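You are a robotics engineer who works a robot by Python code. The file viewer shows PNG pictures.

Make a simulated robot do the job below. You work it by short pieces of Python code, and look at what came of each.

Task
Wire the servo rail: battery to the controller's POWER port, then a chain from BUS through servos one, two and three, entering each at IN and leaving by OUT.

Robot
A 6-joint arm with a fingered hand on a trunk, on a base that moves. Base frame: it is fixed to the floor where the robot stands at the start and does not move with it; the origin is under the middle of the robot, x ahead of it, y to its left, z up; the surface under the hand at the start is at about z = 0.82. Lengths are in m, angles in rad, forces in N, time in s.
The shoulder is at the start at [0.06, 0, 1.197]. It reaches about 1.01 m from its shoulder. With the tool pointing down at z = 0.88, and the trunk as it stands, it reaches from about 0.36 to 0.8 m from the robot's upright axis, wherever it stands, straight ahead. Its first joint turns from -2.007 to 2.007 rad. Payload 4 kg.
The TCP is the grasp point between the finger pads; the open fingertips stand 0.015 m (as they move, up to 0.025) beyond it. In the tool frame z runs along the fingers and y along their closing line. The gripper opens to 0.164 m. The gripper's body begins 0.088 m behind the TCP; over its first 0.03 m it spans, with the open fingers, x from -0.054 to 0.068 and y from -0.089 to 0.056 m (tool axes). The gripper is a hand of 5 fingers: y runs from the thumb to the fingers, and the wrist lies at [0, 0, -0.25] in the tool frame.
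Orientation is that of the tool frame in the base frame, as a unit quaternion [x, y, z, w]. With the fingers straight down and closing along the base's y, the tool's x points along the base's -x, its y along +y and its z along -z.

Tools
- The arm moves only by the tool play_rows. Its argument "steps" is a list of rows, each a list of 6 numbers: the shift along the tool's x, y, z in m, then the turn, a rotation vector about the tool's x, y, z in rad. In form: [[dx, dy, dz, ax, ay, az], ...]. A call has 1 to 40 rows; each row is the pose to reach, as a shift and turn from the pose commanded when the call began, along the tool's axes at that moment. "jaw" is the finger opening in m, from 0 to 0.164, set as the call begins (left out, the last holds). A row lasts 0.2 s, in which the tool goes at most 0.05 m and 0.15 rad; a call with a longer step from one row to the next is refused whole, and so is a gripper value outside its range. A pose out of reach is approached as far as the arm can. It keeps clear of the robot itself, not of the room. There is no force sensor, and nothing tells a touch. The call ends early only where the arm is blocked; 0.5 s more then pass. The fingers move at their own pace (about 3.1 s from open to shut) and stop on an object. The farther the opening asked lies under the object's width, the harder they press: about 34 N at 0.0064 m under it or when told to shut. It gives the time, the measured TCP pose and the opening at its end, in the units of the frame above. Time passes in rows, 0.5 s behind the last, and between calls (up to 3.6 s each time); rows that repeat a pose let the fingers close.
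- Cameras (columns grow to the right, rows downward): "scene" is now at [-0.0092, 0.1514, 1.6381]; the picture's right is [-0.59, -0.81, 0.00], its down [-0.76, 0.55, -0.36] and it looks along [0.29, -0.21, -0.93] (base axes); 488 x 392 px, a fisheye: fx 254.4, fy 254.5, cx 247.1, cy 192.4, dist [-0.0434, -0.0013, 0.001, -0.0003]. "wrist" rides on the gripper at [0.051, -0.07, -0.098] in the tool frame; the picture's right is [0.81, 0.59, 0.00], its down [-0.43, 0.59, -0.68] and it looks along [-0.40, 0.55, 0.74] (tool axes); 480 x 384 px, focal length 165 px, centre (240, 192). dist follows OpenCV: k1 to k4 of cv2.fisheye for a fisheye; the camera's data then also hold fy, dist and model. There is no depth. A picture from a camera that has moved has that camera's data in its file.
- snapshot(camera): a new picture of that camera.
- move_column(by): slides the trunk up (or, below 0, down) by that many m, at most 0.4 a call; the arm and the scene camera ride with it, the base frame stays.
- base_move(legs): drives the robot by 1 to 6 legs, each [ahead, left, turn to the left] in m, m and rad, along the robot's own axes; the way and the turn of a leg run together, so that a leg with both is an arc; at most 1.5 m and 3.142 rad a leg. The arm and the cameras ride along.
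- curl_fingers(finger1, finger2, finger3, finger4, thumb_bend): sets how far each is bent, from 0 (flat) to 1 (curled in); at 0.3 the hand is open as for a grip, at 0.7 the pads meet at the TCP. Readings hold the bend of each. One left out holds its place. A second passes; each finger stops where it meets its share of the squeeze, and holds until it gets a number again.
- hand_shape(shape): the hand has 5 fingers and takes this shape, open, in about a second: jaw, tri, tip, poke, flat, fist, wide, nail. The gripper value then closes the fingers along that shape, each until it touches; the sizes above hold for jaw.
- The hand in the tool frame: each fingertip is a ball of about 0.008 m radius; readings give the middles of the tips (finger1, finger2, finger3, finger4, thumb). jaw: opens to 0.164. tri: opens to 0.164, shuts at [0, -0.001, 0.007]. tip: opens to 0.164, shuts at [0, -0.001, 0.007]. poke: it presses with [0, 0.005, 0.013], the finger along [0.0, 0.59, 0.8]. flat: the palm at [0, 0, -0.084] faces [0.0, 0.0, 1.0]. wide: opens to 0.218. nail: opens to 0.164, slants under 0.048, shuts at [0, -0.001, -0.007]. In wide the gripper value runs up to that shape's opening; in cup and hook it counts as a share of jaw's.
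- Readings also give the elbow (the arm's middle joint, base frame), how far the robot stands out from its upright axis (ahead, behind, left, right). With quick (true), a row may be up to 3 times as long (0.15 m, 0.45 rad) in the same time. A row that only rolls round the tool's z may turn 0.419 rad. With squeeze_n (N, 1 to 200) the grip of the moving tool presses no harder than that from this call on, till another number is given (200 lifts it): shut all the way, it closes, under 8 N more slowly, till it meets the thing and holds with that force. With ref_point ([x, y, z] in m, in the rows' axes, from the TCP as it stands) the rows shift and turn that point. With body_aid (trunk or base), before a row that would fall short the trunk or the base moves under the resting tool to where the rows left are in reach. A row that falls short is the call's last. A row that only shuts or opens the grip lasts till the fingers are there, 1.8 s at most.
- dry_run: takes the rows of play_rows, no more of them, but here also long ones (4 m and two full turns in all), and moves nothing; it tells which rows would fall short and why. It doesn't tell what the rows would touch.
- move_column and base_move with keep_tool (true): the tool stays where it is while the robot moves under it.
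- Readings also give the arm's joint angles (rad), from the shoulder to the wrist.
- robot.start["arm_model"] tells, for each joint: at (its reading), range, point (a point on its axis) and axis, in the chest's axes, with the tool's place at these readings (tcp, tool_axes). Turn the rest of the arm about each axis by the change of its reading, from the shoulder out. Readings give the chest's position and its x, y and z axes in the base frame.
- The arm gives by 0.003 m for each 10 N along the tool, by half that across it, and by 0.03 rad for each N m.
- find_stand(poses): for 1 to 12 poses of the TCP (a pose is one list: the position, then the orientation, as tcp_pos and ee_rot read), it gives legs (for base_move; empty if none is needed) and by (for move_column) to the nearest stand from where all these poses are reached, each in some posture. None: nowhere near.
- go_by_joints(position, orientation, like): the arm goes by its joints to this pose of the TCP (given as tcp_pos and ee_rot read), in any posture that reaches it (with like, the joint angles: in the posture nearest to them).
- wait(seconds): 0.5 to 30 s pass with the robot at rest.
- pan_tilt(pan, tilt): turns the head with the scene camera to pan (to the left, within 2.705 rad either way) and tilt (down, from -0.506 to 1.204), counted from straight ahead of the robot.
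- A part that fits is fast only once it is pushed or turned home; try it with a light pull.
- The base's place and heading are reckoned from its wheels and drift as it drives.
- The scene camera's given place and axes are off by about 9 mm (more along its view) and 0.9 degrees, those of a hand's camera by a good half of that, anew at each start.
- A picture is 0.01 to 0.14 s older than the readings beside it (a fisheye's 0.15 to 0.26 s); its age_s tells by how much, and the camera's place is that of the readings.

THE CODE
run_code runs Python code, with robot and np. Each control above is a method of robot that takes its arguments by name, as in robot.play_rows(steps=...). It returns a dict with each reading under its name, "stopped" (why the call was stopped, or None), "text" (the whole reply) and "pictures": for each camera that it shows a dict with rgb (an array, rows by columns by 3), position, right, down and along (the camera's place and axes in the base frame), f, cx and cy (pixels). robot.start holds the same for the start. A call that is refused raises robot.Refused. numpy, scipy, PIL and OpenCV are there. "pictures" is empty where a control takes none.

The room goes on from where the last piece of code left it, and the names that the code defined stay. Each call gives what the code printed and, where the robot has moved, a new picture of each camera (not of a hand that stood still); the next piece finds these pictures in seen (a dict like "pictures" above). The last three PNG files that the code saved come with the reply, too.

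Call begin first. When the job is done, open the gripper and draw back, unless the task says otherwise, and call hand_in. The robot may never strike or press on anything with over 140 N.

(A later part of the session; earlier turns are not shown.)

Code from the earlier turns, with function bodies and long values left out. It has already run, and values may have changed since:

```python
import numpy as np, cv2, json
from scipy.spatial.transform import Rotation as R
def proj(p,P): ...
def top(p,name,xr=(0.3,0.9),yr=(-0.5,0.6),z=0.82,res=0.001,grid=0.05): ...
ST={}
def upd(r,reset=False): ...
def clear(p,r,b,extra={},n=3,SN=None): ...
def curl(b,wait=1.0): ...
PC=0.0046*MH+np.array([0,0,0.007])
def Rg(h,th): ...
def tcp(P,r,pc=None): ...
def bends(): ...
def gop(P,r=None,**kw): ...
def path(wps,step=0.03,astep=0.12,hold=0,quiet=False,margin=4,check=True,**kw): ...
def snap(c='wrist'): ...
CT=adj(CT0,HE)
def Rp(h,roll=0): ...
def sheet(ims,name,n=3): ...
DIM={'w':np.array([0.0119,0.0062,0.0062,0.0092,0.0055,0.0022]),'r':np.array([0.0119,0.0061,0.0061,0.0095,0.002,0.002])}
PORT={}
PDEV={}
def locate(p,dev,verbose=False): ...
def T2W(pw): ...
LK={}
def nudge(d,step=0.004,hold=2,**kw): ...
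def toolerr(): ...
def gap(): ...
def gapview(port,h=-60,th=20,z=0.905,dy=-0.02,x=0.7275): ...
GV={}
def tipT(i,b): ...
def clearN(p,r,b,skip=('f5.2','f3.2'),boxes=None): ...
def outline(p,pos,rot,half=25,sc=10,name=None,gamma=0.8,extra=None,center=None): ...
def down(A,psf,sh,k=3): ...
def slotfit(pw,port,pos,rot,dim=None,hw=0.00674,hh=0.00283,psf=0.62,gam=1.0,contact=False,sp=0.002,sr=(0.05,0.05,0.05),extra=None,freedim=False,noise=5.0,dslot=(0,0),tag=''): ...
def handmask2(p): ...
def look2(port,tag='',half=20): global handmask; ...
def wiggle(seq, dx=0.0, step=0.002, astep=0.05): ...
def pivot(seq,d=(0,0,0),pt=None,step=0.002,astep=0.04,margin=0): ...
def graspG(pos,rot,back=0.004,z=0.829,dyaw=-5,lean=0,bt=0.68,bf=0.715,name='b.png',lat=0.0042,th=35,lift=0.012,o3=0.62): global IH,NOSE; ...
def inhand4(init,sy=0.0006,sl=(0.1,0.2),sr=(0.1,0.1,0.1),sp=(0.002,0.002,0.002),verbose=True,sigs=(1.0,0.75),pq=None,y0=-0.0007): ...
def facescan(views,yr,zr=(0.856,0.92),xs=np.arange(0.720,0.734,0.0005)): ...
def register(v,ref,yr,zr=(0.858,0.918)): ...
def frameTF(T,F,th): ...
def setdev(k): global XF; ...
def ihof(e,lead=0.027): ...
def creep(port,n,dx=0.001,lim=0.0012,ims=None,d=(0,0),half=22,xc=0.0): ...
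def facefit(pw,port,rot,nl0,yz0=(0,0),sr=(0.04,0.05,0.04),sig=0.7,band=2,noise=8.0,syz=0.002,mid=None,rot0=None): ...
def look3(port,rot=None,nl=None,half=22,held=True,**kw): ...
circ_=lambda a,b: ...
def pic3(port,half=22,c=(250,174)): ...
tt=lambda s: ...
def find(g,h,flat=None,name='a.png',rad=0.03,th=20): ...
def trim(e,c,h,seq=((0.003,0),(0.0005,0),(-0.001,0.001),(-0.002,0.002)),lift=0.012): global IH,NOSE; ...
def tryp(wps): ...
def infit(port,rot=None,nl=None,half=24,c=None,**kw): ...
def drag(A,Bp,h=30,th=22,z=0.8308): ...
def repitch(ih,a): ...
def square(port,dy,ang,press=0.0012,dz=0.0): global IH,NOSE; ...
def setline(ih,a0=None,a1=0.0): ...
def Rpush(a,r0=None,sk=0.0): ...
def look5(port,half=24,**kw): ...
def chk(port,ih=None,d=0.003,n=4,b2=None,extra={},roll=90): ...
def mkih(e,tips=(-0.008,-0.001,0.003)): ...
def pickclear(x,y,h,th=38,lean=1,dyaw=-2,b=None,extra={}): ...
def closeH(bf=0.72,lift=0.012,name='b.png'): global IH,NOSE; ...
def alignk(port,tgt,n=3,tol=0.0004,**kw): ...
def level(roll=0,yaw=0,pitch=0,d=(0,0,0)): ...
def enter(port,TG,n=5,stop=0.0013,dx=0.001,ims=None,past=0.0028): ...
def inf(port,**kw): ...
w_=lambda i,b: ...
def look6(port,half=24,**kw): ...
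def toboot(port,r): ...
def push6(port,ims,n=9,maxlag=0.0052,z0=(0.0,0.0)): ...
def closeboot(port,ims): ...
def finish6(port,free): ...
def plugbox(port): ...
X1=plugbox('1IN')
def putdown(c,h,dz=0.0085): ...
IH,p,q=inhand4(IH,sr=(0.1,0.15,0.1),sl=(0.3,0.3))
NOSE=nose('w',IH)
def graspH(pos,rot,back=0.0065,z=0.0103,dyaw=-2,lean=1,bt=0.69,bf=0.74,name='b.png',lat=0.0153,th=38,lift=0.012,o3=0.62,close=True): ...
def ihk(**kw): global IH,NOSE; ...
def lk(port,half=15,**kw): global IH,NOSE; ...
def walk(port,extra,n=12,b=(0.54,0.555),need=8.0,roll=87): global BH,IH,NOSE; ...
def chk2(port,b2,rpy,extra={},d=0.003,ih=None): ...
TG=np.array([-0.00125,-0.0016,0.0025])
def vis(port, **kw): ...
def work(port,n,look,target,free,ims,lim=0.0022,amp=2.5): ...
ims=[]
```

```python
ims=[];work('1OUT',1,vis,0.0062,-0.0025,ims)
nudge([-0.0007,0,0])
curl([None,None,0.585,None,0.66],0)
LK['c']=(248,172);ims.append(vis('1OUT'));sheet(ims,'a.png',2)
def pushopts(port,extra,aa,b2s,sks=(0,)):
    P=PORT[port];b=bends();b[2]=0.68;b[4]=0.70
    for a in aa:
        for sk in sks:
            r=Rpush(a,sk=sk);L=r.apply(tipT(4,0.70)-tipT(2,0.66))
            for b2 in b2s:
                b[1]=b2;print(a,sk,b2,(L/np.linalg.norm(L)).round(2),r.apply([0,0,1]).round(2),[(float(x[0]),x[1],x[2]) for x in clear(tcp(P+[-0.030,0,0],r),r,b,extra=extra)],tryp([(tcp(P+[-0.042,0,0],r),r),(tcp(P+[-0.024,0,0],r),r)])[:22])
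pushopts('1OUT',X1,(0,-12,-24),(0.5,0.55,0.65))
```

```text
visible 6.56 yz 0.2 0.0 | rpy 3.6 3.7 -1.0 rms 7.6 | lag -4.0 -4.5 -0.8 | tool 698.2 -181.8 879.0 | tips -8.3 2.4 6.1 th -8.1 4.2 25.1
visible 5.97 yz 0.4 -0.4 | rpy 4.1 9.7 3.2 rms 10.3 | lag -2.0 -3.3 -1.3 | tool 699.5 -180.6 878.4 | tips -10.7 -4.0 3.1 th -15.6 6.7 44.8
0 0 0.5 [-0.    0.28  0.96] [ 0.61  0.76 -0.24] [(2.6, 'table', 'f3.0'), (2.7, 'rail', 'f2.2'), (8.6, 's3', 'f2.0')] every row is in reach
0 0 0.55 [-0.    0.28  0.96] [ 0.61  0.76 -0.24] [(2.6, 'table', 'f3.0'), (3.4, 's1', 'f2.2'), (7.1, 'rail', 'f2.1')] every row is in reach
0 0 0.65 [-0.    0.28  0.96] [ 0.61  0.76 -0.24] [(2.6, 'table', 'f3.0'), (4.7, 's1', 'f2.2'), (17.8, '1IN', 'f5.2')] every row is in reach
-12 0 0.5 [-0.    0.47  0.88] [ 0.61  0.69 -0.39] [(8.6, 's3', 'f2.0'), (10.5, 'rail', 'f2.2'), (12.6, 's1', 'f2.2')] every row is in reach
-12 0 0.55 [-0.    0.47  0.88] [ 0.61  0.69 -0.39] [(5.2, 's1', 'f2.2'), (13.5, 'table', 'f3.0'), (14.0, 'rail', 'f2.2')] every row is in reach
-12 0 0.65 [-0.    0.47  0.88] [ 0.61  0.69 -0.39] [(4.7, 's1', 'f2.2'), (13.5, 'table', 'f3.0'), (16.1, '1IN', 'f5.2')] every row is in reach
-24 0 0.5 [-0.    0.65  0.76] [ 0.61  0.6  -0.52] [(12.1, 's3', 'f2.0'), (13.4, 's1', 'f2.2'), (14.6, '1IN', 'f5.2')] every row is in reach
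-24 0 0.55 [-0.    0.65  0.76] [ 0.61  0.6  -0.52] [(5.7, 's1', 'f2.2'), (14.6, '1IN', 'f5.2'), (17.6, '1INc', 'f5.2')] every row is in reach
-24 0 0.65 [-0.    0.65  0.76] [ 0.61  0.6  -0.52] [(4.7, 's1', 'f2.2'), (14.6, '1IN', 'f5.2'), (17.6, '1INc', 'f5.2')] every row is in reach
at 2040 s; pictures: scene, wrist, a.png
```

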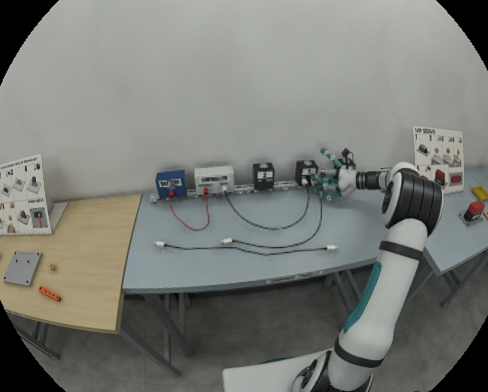

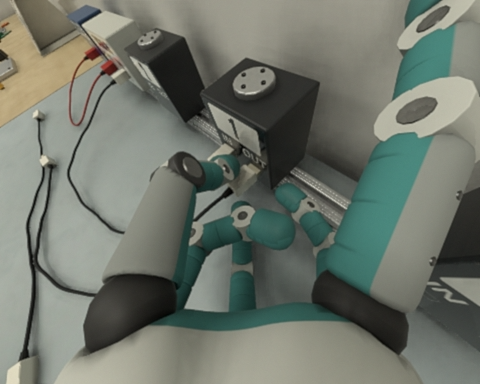

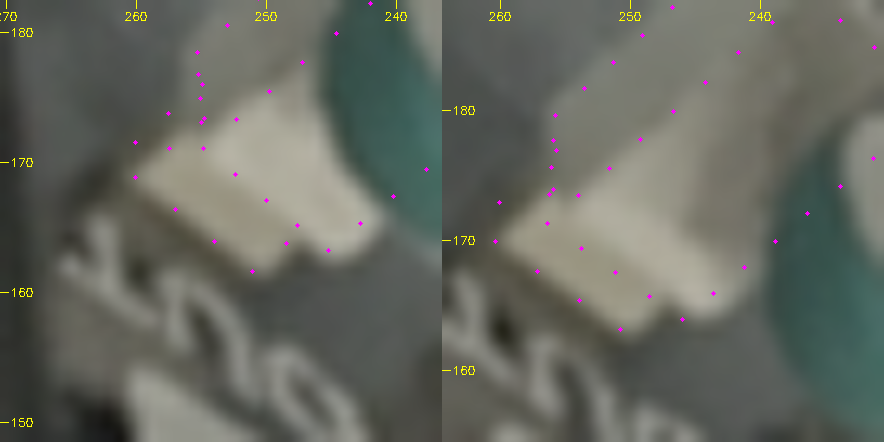

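```python
def setflat(port,nl):
    LK['rot']=Rp(0,0);LK['nl']=nl;LK['pos']=PORT[port]-[0.012+nl,0,0]
setflat('1OUT',0.0061)
curl([None,None,None,None,0.65],0)
te=toolerr();pc=ST['cp']+ST['cR'].apply(PC);gop(pc+[-0.008,0,0],ST['cR'],step=0.004,quiet=True,margin=0)
curl([None,0.5,None,None,None],0)
LK['pw']['tp']=ST['cp']+te
ims=[toboot('1OUT',Rpush(-20))]
sheet(ims,'a.png',1)
```

```text
visible 6.36 yz [0.38 0.16] rpy [ 1.1  4.6 -1.6] rms 11.1 | tool vs cmd [-3.4 -3.3 -0.4] tips [-44.4 -19.5 -24.5] [-44.1   9.2  13.3]
    PC in plug [-23.9  -4.4  -2.9] 47.5
at 2045 s; pictures: scene, wrist, a.png
```

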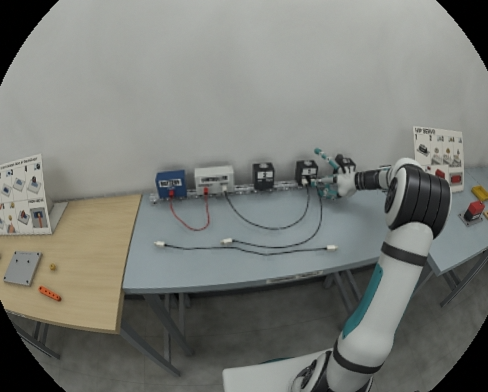

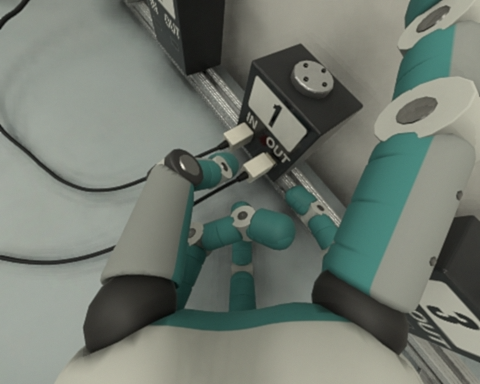

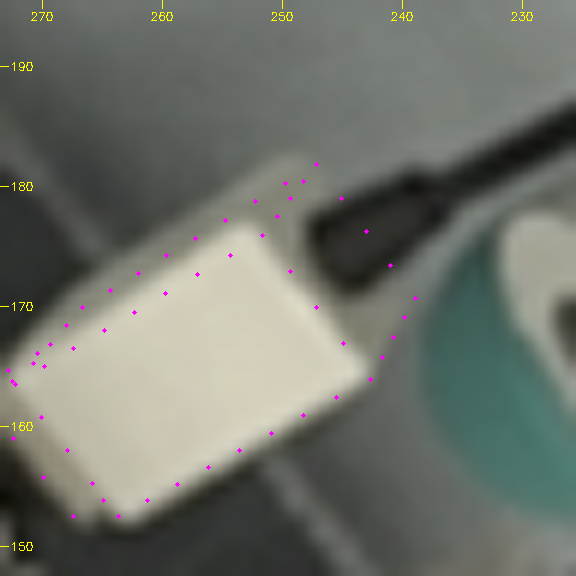

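```python
SR=(0.025,0.015,0.07)
_look6=look6
def look6(port,**kw): return _look6(port,**{'sr':SR,**kw})
ims=[look6('1OUT',c=(255,170))];print(proj(CT,PC))
closeboot('1OUT',ims)
sheet(ims,'a.png',2)
```

```text
visible 5.95 yz [0.43 0.18] rpy [ 1.   3.3 -2. ] rms 9.2 | tool vs cmd [-3.4 -3.3 -0.4] tips [-44.4 -19.6 -24.5] [-44.1   9.2  13.3]
    PC in plug [-24.3  -4.7  -1.9] 47.5
[236.2005 185.2254]
visible 2.60 yz [-0.15  0.02] rpy [-2.   5.6  4.5] rms 12.5 | tool vs cmd [-3.3 -3.  -0.8] tips [-38.   -4.   -0.4] [-38.6   3.3   7.7]
    PC in plug [-25.2   5.1  -1.8] 10.9
at 2049 s; pictures: scene, wrist, a.png
```

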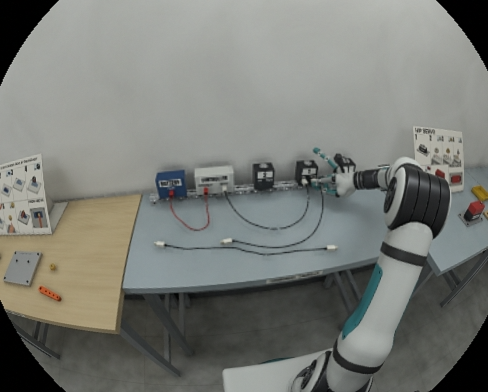

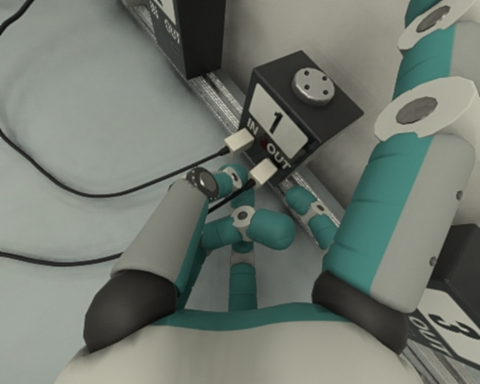

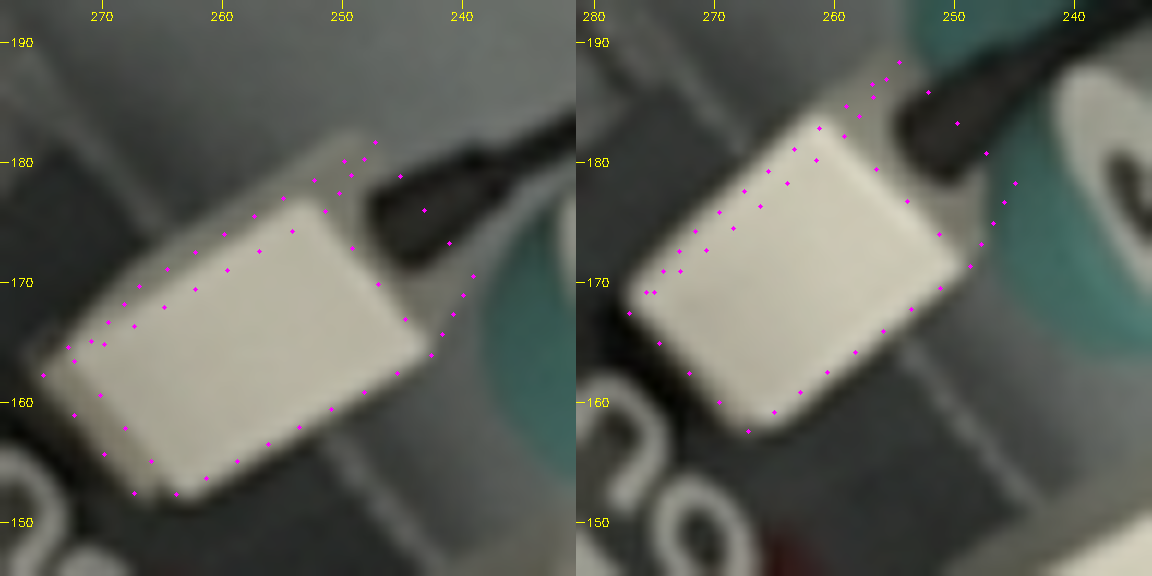

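```python
curl([None,None,0.645,None,0.67],0)
ims=[look6('1OUT',c=(258,172),rot=Rp(0,0),nl=0.005)]
def centre(port,x,y=0.0,z=-0.0005):
    d=PORT[port]+[x,y,z]-(LK['tp']+LK['tr'].apply(PC));print('move',(d*1000).round(1));nudge(d*0.95)
centre('1OUT',-0.0345-0.005,-0.001);ims.append(look6('1OUT',c=(258,172),rot=Rp(0,0),nl=0.005))
sheet(ims,'a.png',2)
```

```text
visible 4.57 yz [-0.27 -0.  ] rpy [-3.3  3.6  7.5] rms 13.4 | tool vs cmd [-2.8 -3.  -0.9] tips [-39.4 -10.4 -12.7] [-41.3  10.9  13.3]
    PC in plug [-22.4   7.2  -0.2] 33.7
move [ 0.  -2.7 -2.4]
visible 4.75 yz [-0.13  0.  ] rpy [-2.1  4.3  7.1] rms 13.0 | tool vs cmd [-3.4 -3.5 -0.9] tips [-40.  -13.6 -15. ] [-41.6   5.9  10.5]
    PC in plug [-23.1   3.8  -3.3] 32.1
at 2051 s; pictures: scene, wrist, a.png
```

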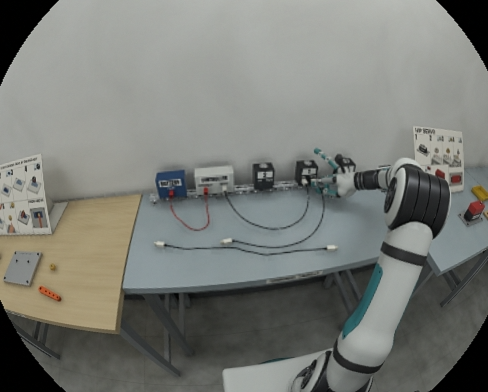

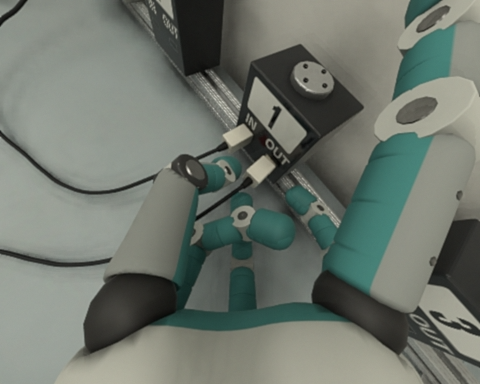

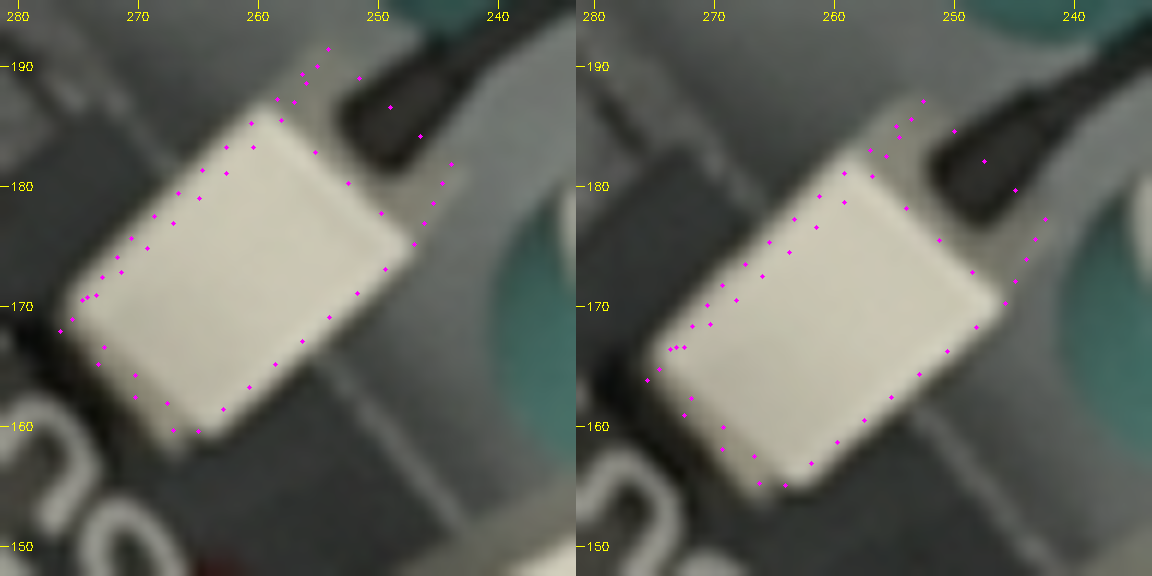

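```python
nudge([-0.0005,-0.0052,0.0051]);ims=[look6('1OUT',c=(252,172))]
curl([None,None,0.70,None,0.70],0.5)
ims.append(look6('1OUT',c=(252,172)));LK['l0']=toolerr()[0]
sheet(ims,'a.png',2)
```

```text
visible 5.06 yz [-0.1   0.02] rpy [0.2 4.8 6.2] rms 11.3 | tool vs cmd [-3.8 -3.3 -0.4] tips [-40.9 -18.6  -9.3] [-42.5   0.9  16.1]
    PC in plug [-24.7  -1.9   1.7] 32.1
visible 5.19 yz [-0.12 -0.07] rpy [ 2.7  3.2 11.4] rms 13.0 | tool vs cmd [-4.4 -3.9 -0.5] tips [-39.4 -14.1  -0.7] [-40.1  -2.4  12.2]
    PC in plug [-25.1   1.6   2.8] 17.4
at 2054 s; pictures: scene, wrist, a.png
```

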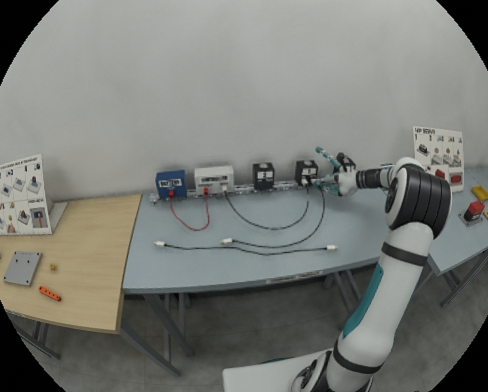

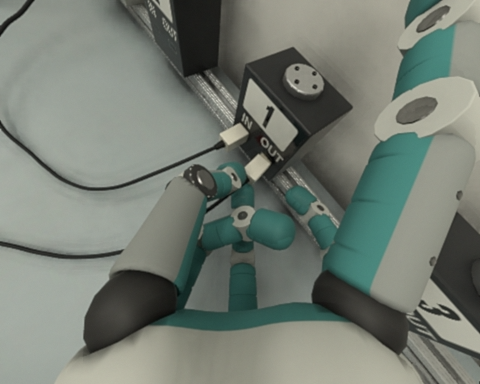

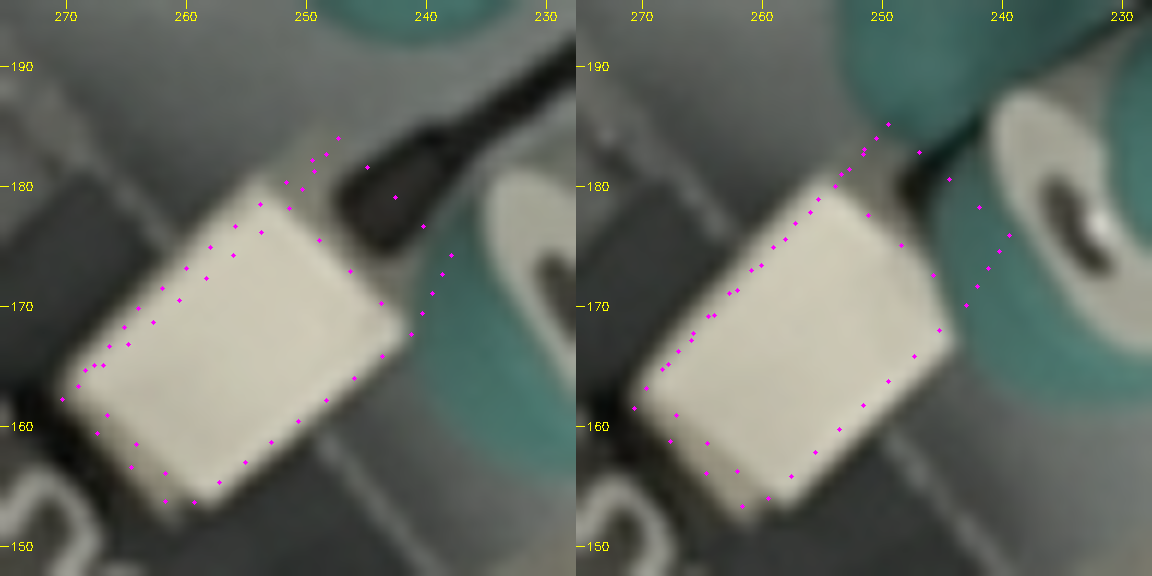

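```python
def push6(port,ims,n=9,maxlag=0.0055,z0=(0.0,0.0),gp=0.015):
    l0=LK['l0'];last=LK['nl']
    for i in range(n):
        pe=np.radians(LK['rpy'][1]-z0[0]);ye=np.radians(LK['rpy'][2]-z0[1])
        nudge([0.002,np.clip(0.02*ye,-0.0015,0.0015),np.clip(-gp*pe,-0.001,0.001)]);ims.append(look6(port,c=(256,170)))
        lag=l0-toolerr()[0]
        if lag>maxlag: print('lag',round(lag*1000,1));break
        if LK['nl']<0.0012 and abs(last-LK['nl'])<0.0003 and lag>0.004: print('home',round(lag*1000,1));break
        last=LK['nl']
nudge([0.0005,0.005,-0.001],step=0.002);ims=[look6('1OUT',c=(256,170))]
LK['l0']=-0.003;push6('1OUT',ims,z0=(2.5,0),gp=0.008)
sheet(ims[-6:],'a.png',3)
```

```text
visible 5.16 yz [0.02 0.03] rpy [0.9 4.6 2.2] rms 10.0 | tool vs cmd [-2.7 -3.2 -0.6] tips [-39.6  -7.5  -0.9] [-38.9   5.3  10.5]
    PC in plug [-22.5   0.2   0.8] 17.2
visible 4.89 yz [-0.16  0.  ] rpy [0.4 2.  4.6] rms 11.0 | tool vs cmd [-5.2 -4.3  0. ] tips [-36.8  -8.8  -3.8] [-37.6   1.2  10. ]
    PC in plug [-23.1   1.8   2.9] 17.1
visible 3.32 yz [0.05 0.05] rpy [ 0.3  3.7 -0.3] rms 10.8 | tool vs cmd [-4.5 -3.9 -1.1] tips [-36.9  -4.8  -0.8] [-37.5   7.1  11.2]
    PC in plug [-22.    0.    0.8] 16.8
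visible 3.04 yz [-0.11  0.04] rpy [-1.   0.7  3.6] rms 11.2 | tool vs cmd [-7.  -4.1 -0.6] tips [-35.4  -6.3  -3.6] [-37.3   2.8   9.6]
    PC in plug [-22.7   2.4   3.2] 16.2
visible 2.20 yz [0.01 0.02] rpy [-0.7  5.1  0.8] rms 10.4 | tool vs cmd [-5.6 -3.8 -2.4] tips [-34.7  -2.1  -2.1] [-33.9   9.3  11.1]
    PC in plug [-20.1   2.   -0.9] 17.5
visible 1.69 yz [-0.07  0.05] rpy [-4.   3.4  3.7] rms 11.2 | tool vs cmd [-6.9 -1.2 -1.2] tips [-27.   -5.7  -6.6] [-32.8   4.6   8.9]
    PC in plug [-19.7   6.6   1.3] 19.5
visible 1.74 yz [-0.18  0.04] rpy [-4.2  4.3  3.3] rms 12.3 | tool vs cmd [-8.4 -1.9 -1.3] tips [-26.5  -5.1  -6.8] [-32.3   5.1   8.7]
    PC in plug [-19.1   7.    0.7] 19.5
visible 1.55 yz [-0.12  0.06] rpy [-4.5  2.9  4.9] rms 11.0 | tool vs cmd [-3.3 -2.2 -2.7] tips [-18.7  -4.3  -7.2] [-25.9  13.6   9.2]
    PC in plug [-11.9   8.2   0.4] 25.3
visible 1.73 yz [-0.2   0.01] rpy [1.4 2.5 6.3] rms 12.6 | tool vs cmd [-3.4 -2.6 -2.6] tips [-16.8  -3.3  -7.1] [-23.7  10.    8.5]
    PC in plug [-9.5  9.7 -0.2] 21.6
visible 1.73 yz [-0.28  0.01] rpy [0.9 3.1 6.3] rms 13.3 | tool vs cmd [-3.9 -3.4 -2.8] tips [-15.4  -2.5  -7.4] [-23.8  10.7   9.5]
    PC in plug [-7.9 10.4 -0.4] 23.0
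at 2064 s; pictures: scene, wrist, a.png
```

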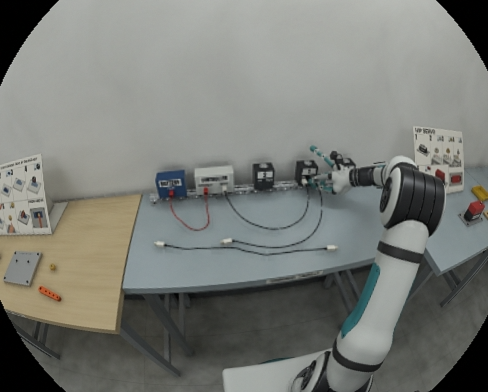

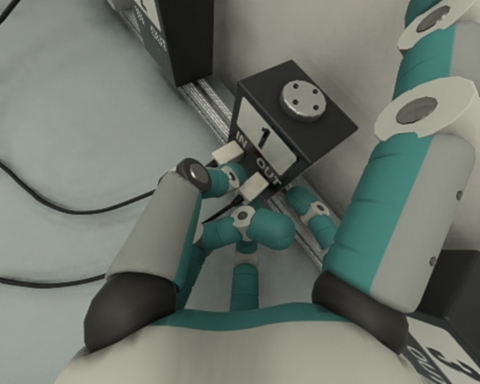

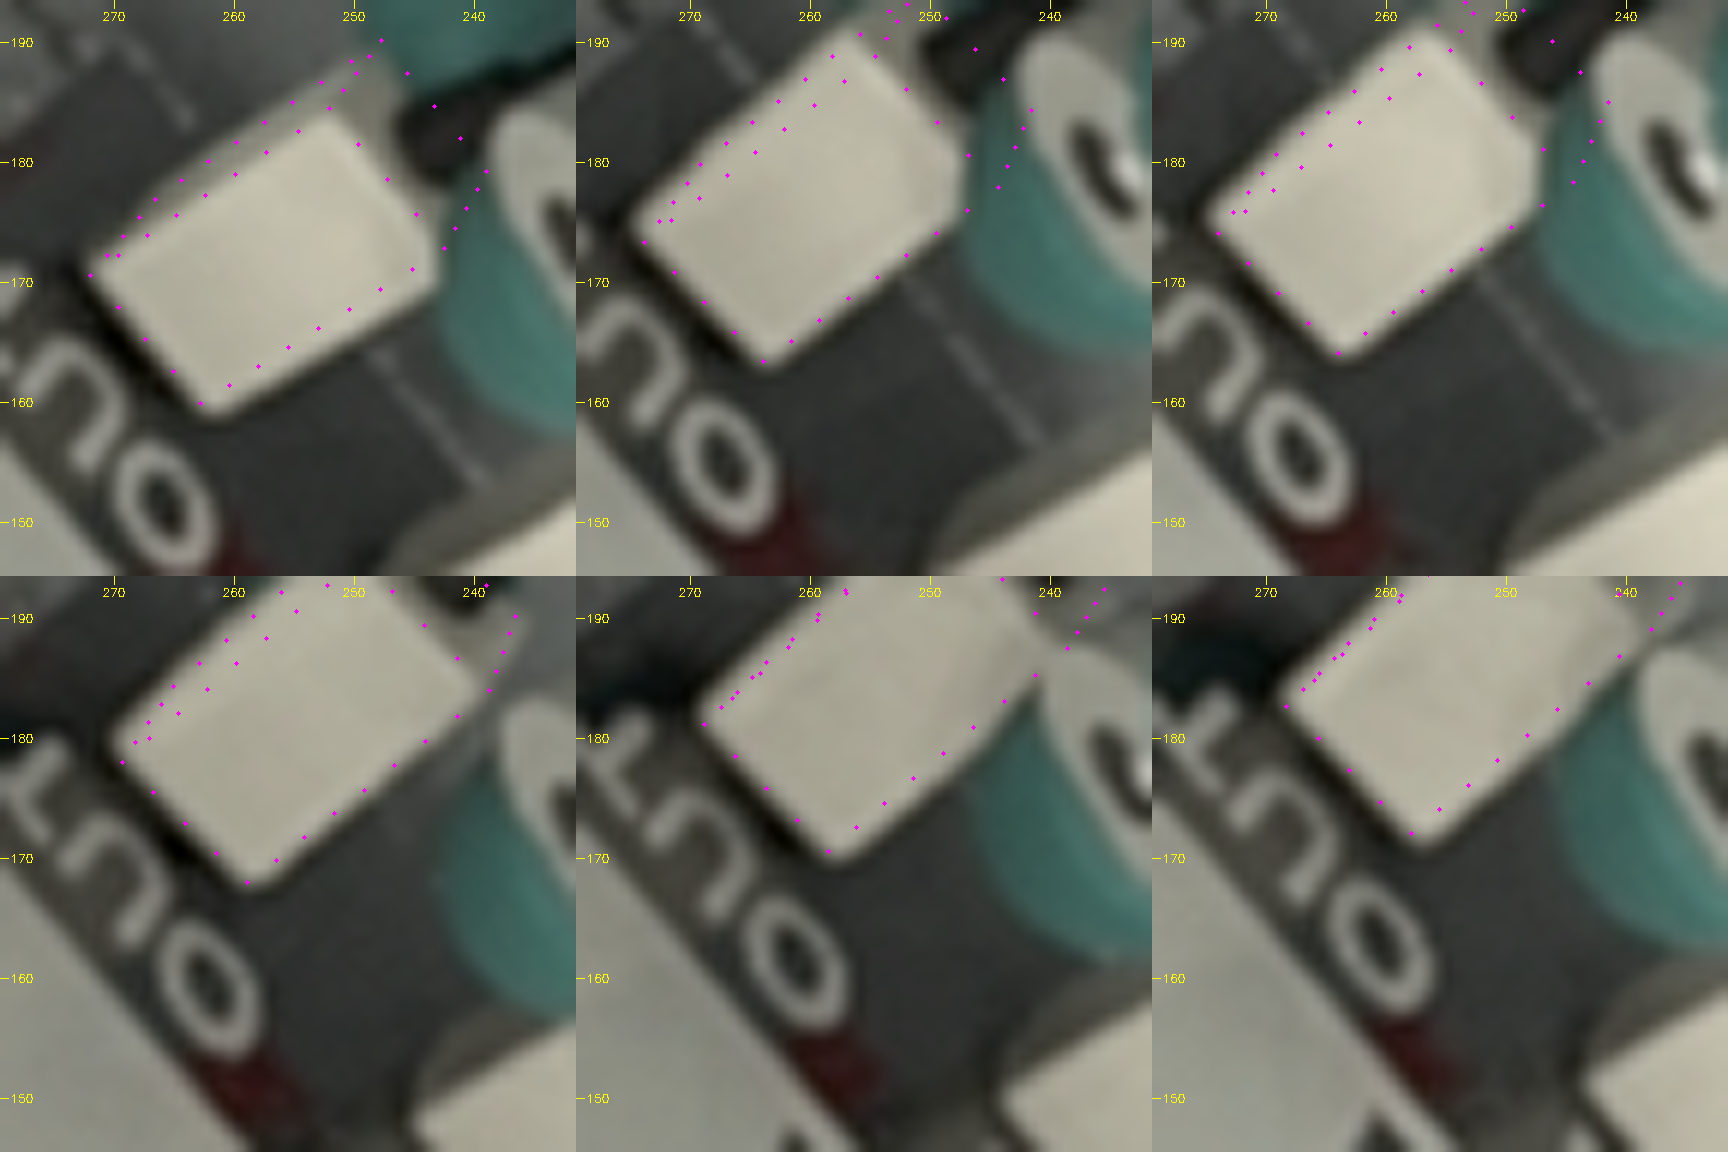

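```python
print(clearN(ST['cp'],ST['cR'],bends()),ST['r']['bend'])
curl([None,None,0.58,None,0.66],0)
nudge([-0.022,-0.006,0.003],step=0.005,margin=-8,hold=0)
nudge([-0.012,-0.018,0.008],step=0.006,hold=0)
nudge([-0.03,-0.015,0.05],step=0.015,hold=0)
curl([None,0.61,None,None,None],0)
r=Rg(-30,20);print(tryp([(tcp([0.63,-0.2,0.96],r),r)]))
gop([0.63,-0.2,0.96],r,quiet=True)
PORT['mid']=(PORT['1IN']+PORT['1OUT'])/2
gapview('mid',h=-50,th=22,x=0.7245,z=0.91);w=GV['mid'];del PORT['mid']
top(w,'a.png',xr=(0.68,0.74),yr=(-0.195,-0.11),z=0.875,res=0.0001,grid=0.01)
```

```text
[(np.float64(2.2), 's1', 'f2.2'), (np.float64(18.1), 's3', 'f2.0'), (np.float64(19.4), 'rail', 'f2.2'), (np.float64(23.7), 'wall', 'f1.2')] [0.0, 0.5, 0.66, 1.0, 0.67]
every row is in reach
mid cam [ 0.7206 -0.1739  1.0177]
at 2073 s; pictures: scene, wrist, a.png
```

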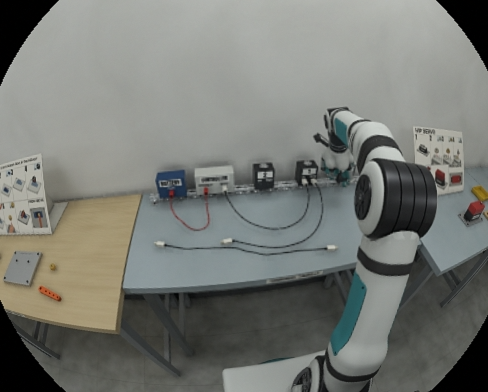

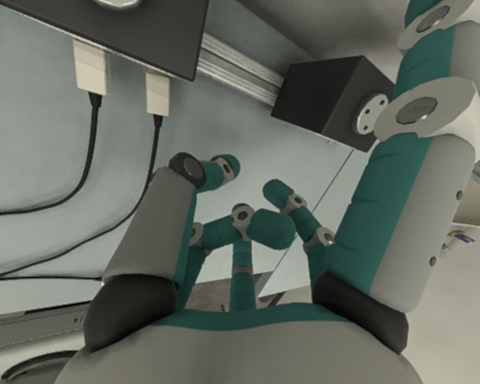

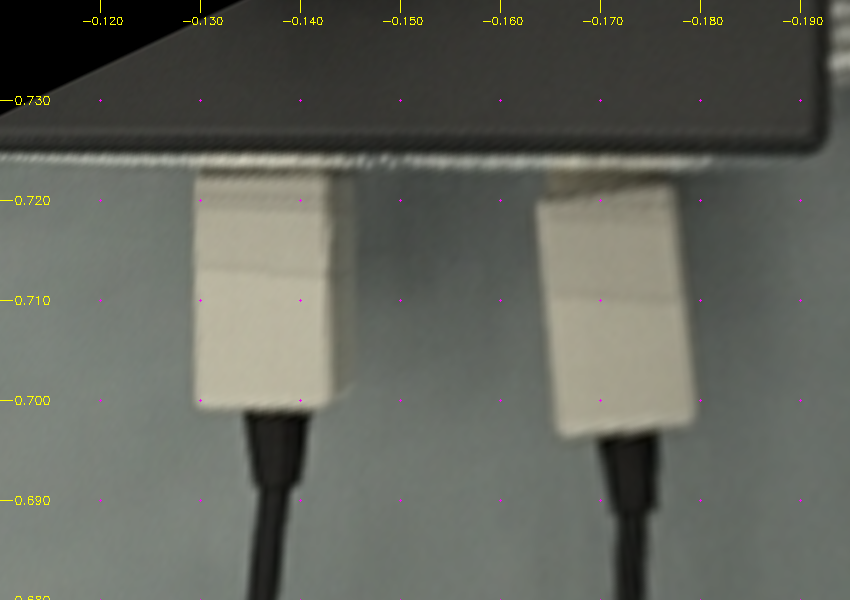

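```python
DH=np.array([0.0118,0.0066,0.0061,0.0092,0.0057,0.0022]);DV=np.array([0.0118,0.0061,0.0066,0.0092,0.0022,0.0057])
def Rax(L,zx):
    # attitude with closing line L (f3->thumb, world) square to x, and tool z having zx along x
    a=tipT(4,0.70)-tipT(2,0.66);a/=np.linalg.norm(a);z=np.array([0,0,1.])-a*a[2];z/=np.linalg.norm(z)
    L=np.array(L,float);L/=np.linalg.norm(L);n=np.cross(L,[1,0,0]);zw=np.array([1,0,0])*zx+n*np.sqrt(1-zx*zx)
    return R.from_matrix(np.c_[L,zw,np.cross(L,zw)]@np.c_[a,z,np.cross(a,z)].T)
P=PORT['1OUT'];r=Rax([0,0.62,0.78],0.66);print(r.apply([0,0,1]))
b=[0,0.5,0.68,1,0.70];print(clear(tcp(P+[-0.030,0,0.003],r),r,b,extra=X1),clear(tcp(P+[-0.037,-0.003,0.003],r),r,[0,0.5,0.6,1,0.655],extra=X1))
gop([0.64,-0.20,0.95],ST['cR'],quiet=True)
curl([None,0.5,0.6,None,0.655],0)
wp=[(tcp([0.645,-0.205,0.92],r),r),(tcp(P+[-0.05,-0.022,0.02],r),r)]
print(tryp(wp));path(wp,step=0.02,hold=2)
setflat('1OUT',0.003);sheet([look6('1OUT',half=45,c=(260,160))],'a.png',1)
```

```text
[ 0.6599  0.5798 -0.4778]
[(np.float64(13.8), 's3', 'f2.0'), (np.float64(15.0), '1IN', 'f5.2'), (np.float64(15.3), 's1', 'f2.2')] [(np.float64(13.3), 'table', 'f3.1'), (np.float64(15.4), '1IN', 'f5.2'), (np.float64(16.2), '1INc', 'f5.2')]
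every row is in reach
t 2079.5 p [ 0.6736 -0.1994  0.8921] err [-0.0005 -0.0018 -0.0016] rerr [-0.0024 -0.0023 -0.0024] w 0.0999 stop None J [0.656, 0.463, 0.0, 1.635, 1.21, 1.171, 0.258]
visible 1.68 yz [0.16 0.11] rpy [0.3 0.  3.6] rms 7.7 | tool vs cmd [-3.1 -3.1 -0.7] tips [-54.8 -41.4  -2.4] [-55.1 -12.3  31.8]
    PC in plug [-41.1 -21.8  19.3] 44.9
at 2080 s; pictures: scene, wrist, a.png
```

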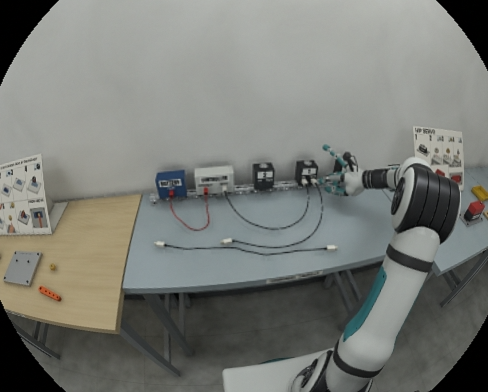

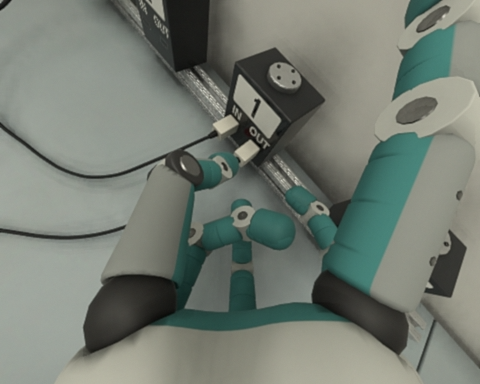

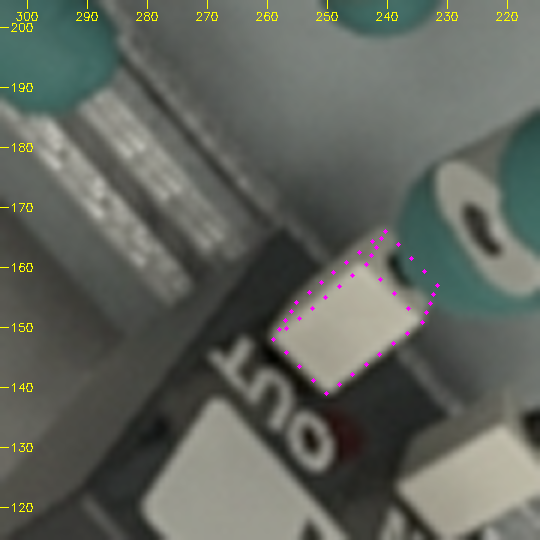

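```python
centre('1OUT',-0.040,-0.010,0.009);look6('1OUT',c=(252,172))
centre('1OUT',-0.0365,-0.0035,0.0033);curl([None,None,0.645,None,0.67],0)
sheet([look6('1OUT',c=(252,172))],'a.png',1)
```

```text
move [ 13.1  15.1 -10.3]
visible 1.66 yz [0.1  0.06] rpy [-1.4  0.4  4.2] rms 8.4 | tool vs cmd [-2.9 -2.7 -0.4] tips [-42.2 -26.6 -11.9] [-42.6   2.5  22.2]
    PC in plug [-27.8  -7.7   9.2] 44.9
move [ 4.   6.8 -6.5]
visible 1.76 yz [-0.14  0.04] rpy [-2.2  1.2  4.2] rms 8.7 | tool vs cmd [-3.4 -2.3 -0.7] tips [-37.2 -16.1 -11.7] [-38.2   5.6  13.5]
    PC in plug [-23.8  -0.7   2.5] 33.3
at 2083 s; pictures: scene, wrist, a.png
```

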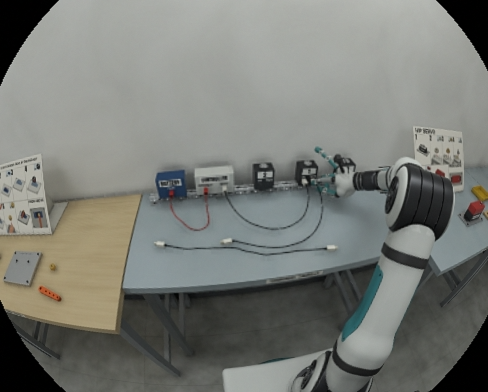

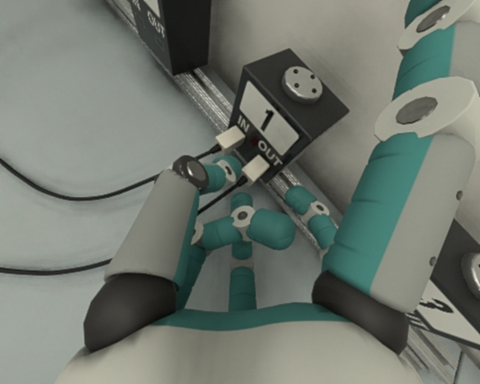

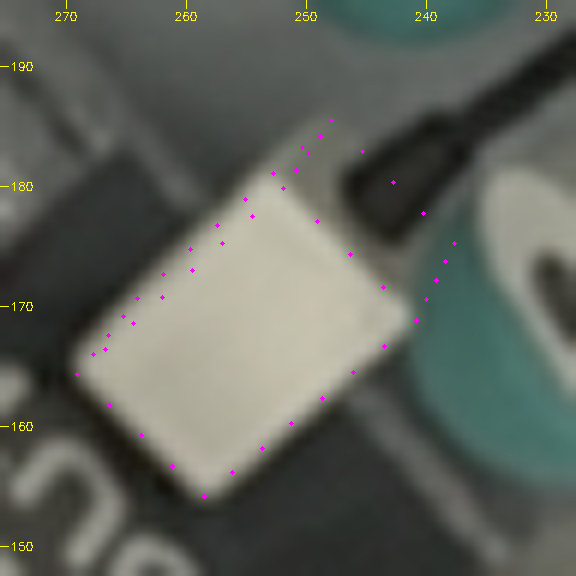

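```python
def push7(port,ims,yz,free,n=8,maxlag=0.0062,dx=0.0015):
    hist=[]
    for i in range(n):
        m=LK['T'].mean(0);c=np.clip(0.5*(np.array(yz)-m[1:]),-0.001,0.001)
        nudge([dx,*c]);ims.append(look6(port,c=(256,172)));lag=free-toolerr()[0];hist.append(LK['nl'])
        if lag>maxlag: print('lag',round(lag*1000,1));break
        if LK['T'][:,0].max()>-0.0262-LK['nl']+0.001 or gap()>19.3: print('tips slipping');break
curl([None,None,0.70,None,0.70],0.5);ims=[look6('1OUT',c=(256,172))]
assert gap()>15
nudge([0.0005,0.002,0],step=0.002);ims.append(look6('1OUT',c=(256,172)))
push7('1OUT',ims,(-0.0012,0.0038),-0.003)
sheet(ims[-6:],'a.png',3)
```

```text
visible 1.75 yz [-0.13  0.06] rpy [-3.1  0.3  4.7] rms 10.2 | tool vs cmd [-3.7 -2.4 -1. ] tips [-34.7  -9.7  -1.8] [-37.4   0.4  11.8]
    PC in plug [-24.1  -0.5   2.8] 17.1
visible 1.96 yz [-0.04  0.06] rpy [-1.7  0.7  3.6] rms 9.4 | tool vs cmd [-4.  -3.4 -1.2] tips [-34.5  -8.7  -2. ] [-37.2   1.4  11.5]
    PC in plug [-23.6  -0.3   2.3] 17.1
visible 2.01 yz [0.08 0.07] rpy [-1.9  0.   1.5] rms 10.2 | tool vs cmd [-5.  -2.9 -0.4] tips [-35.1  -8.   -2.5] [-35.    3.2   9.2]
    PC in plug [-23.   -0.3   3.1] 16.2
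visible 1.17 yz [0.22 0.11] rpy [-2.5 -1.5  3.3] rms 9.1 | tool vs cmd [-5.6 -3.7 -0.5] tips [-33.3  -8.6  -4.3] [-35.7   1.5   9.9]
    PC in plug [-22.9   0.4   4.1] 17.6
visible 0.37 yz [-0.01  0.06] rpy [-2.6 -1.6  2.9] rms 8.3 | tool vs cmd [-6.  -3.   0.1] tips [-32.3  -7.6  -3.9] [-33.    1.3  10.1]
    PC in plug [-22.4   1.9   5.4] 16.6
visible 0.07 yz [0.25 0.08] rpy [-0.6  2.4 -3.3] rms 8.4 | tool vs cmd [-5.1 -6.1 -1.8] tips [-34.4  -5.   -2.3] [-33.4   9.6  13.1]
    PC in plug [-20.5  -3.8   1.3] 21.2
tips slipping
at 2091 s; pictures: scene, wrist, a.png
```

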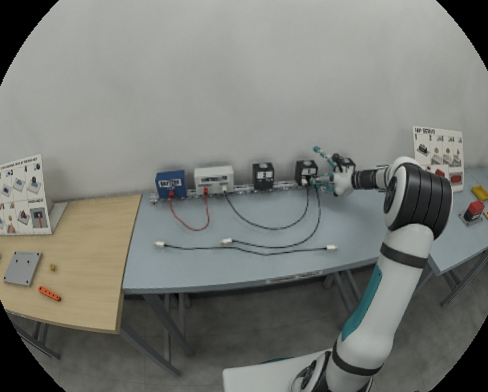

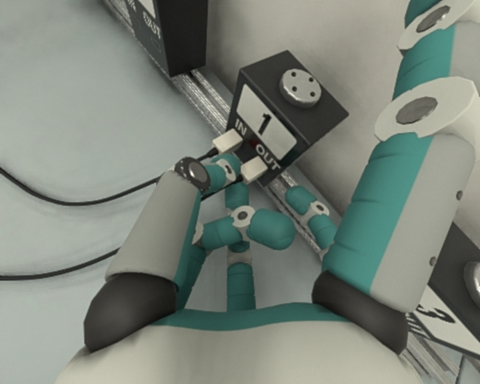

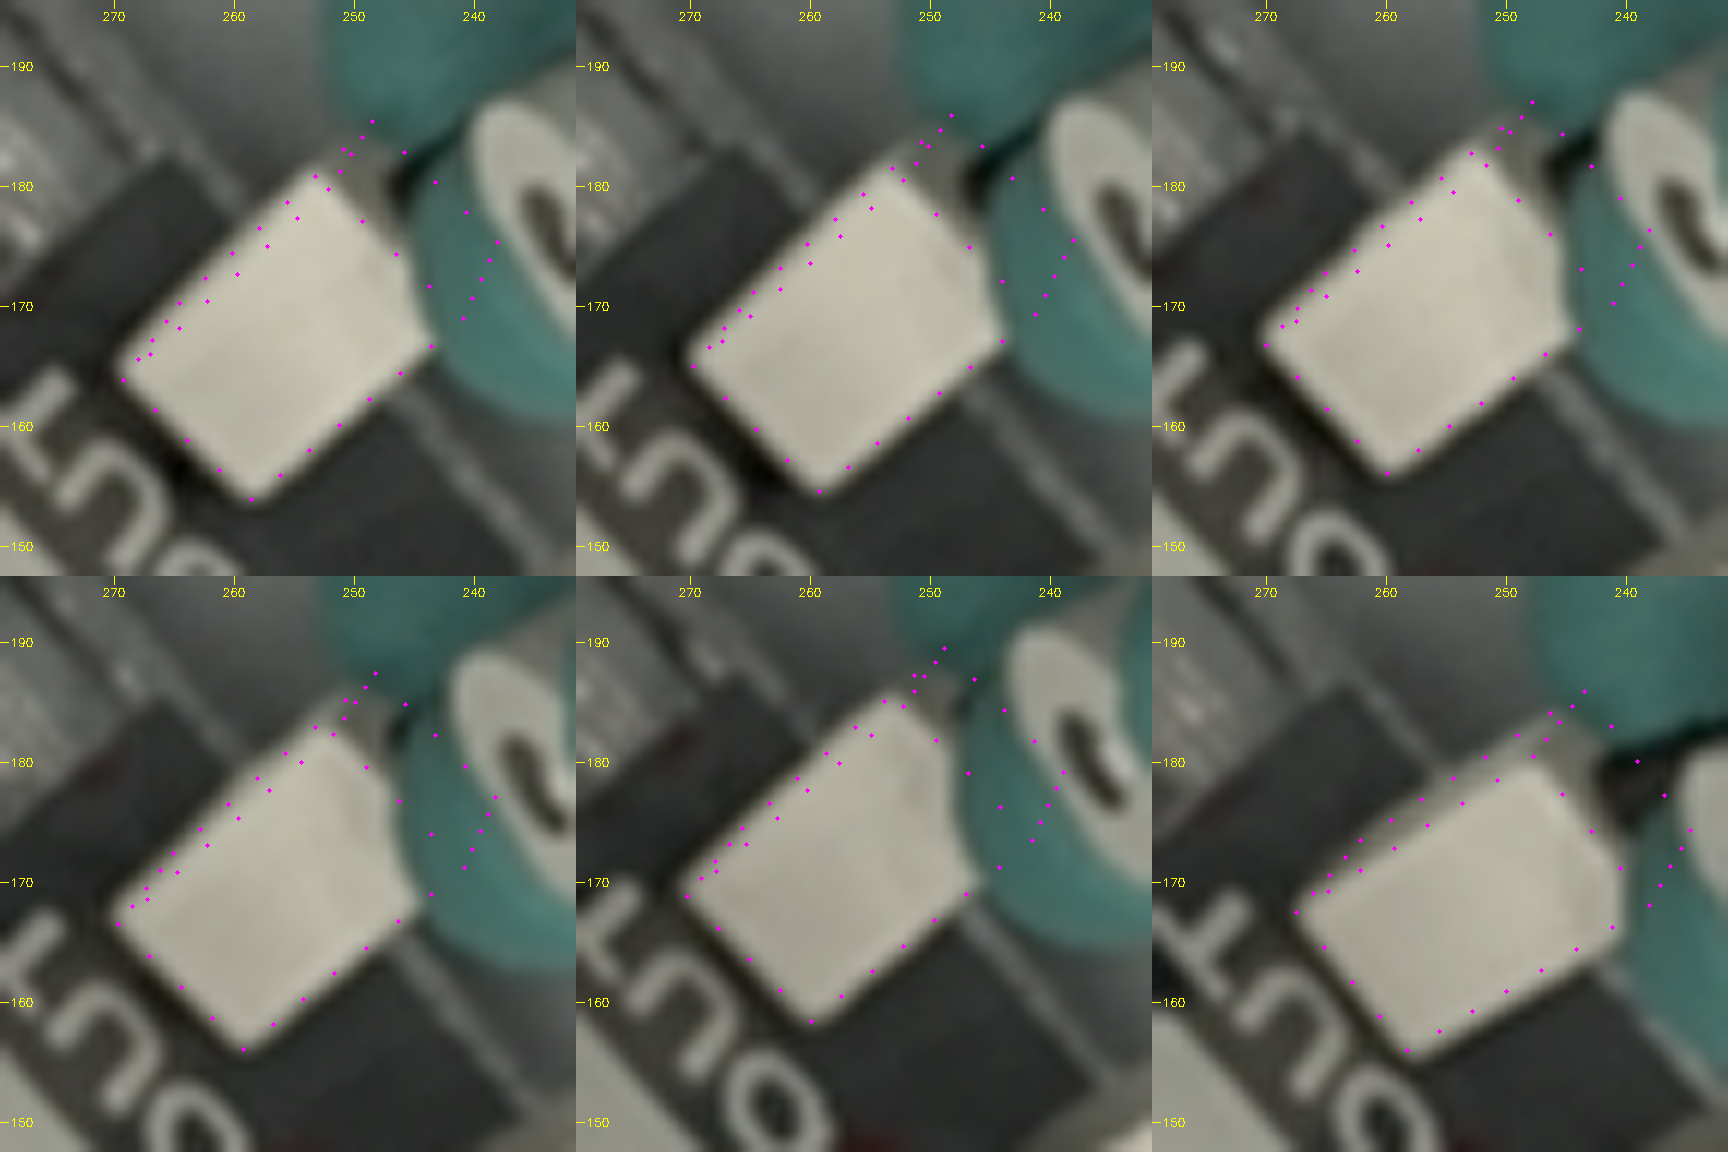

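```python
upd(robot.wait(seconds=0.5));ims=[look6('1OUT',c=(256,172))]
for i in range(2):
    nudge([0.0012,0,0]);ims.append(look6('1OUT',c=(256,172)))
    if LK['T'][:,0].max()>-0.028 : break
sheet(ims,'a.png',3)
```

```text
visible -0.04 yz [0.03 0.04] rpy [-2.5  0.6  1.8] rms 7.4 | tool vs cmd [-7.4 -3.2 -1.1] tips [-32.7  -6.5  -1. ] [-33.5   4.9   9.2]
    PC in plug [-23.    2.2   3.2] 15.3
visible 0.07 yz [0.01 0.04] rpy [-2.6  0.3  2.7] rms 8.1 | tool vs cmd [-8.6 -4.1 -1.5] tips [-31.9  -6.3  -3.1] [-33.8   3.2   9.7]
    PC in plug [-22.8   1.8   3. ] 16.1
visible -0.02 yz [0.19 0.05] rpy [ 0.9 -0.6 -1.5] rms 7.9 | tool vs cmd [-6.7 -6.1 -0.7] tips [-32.3  -4.5  -2.5] [-30.9   5.   11.5]
    PC in plug [-19.7  -2.6   4.3] 17.0
at 2093 s; pictures: scene, wrist, a.png
```

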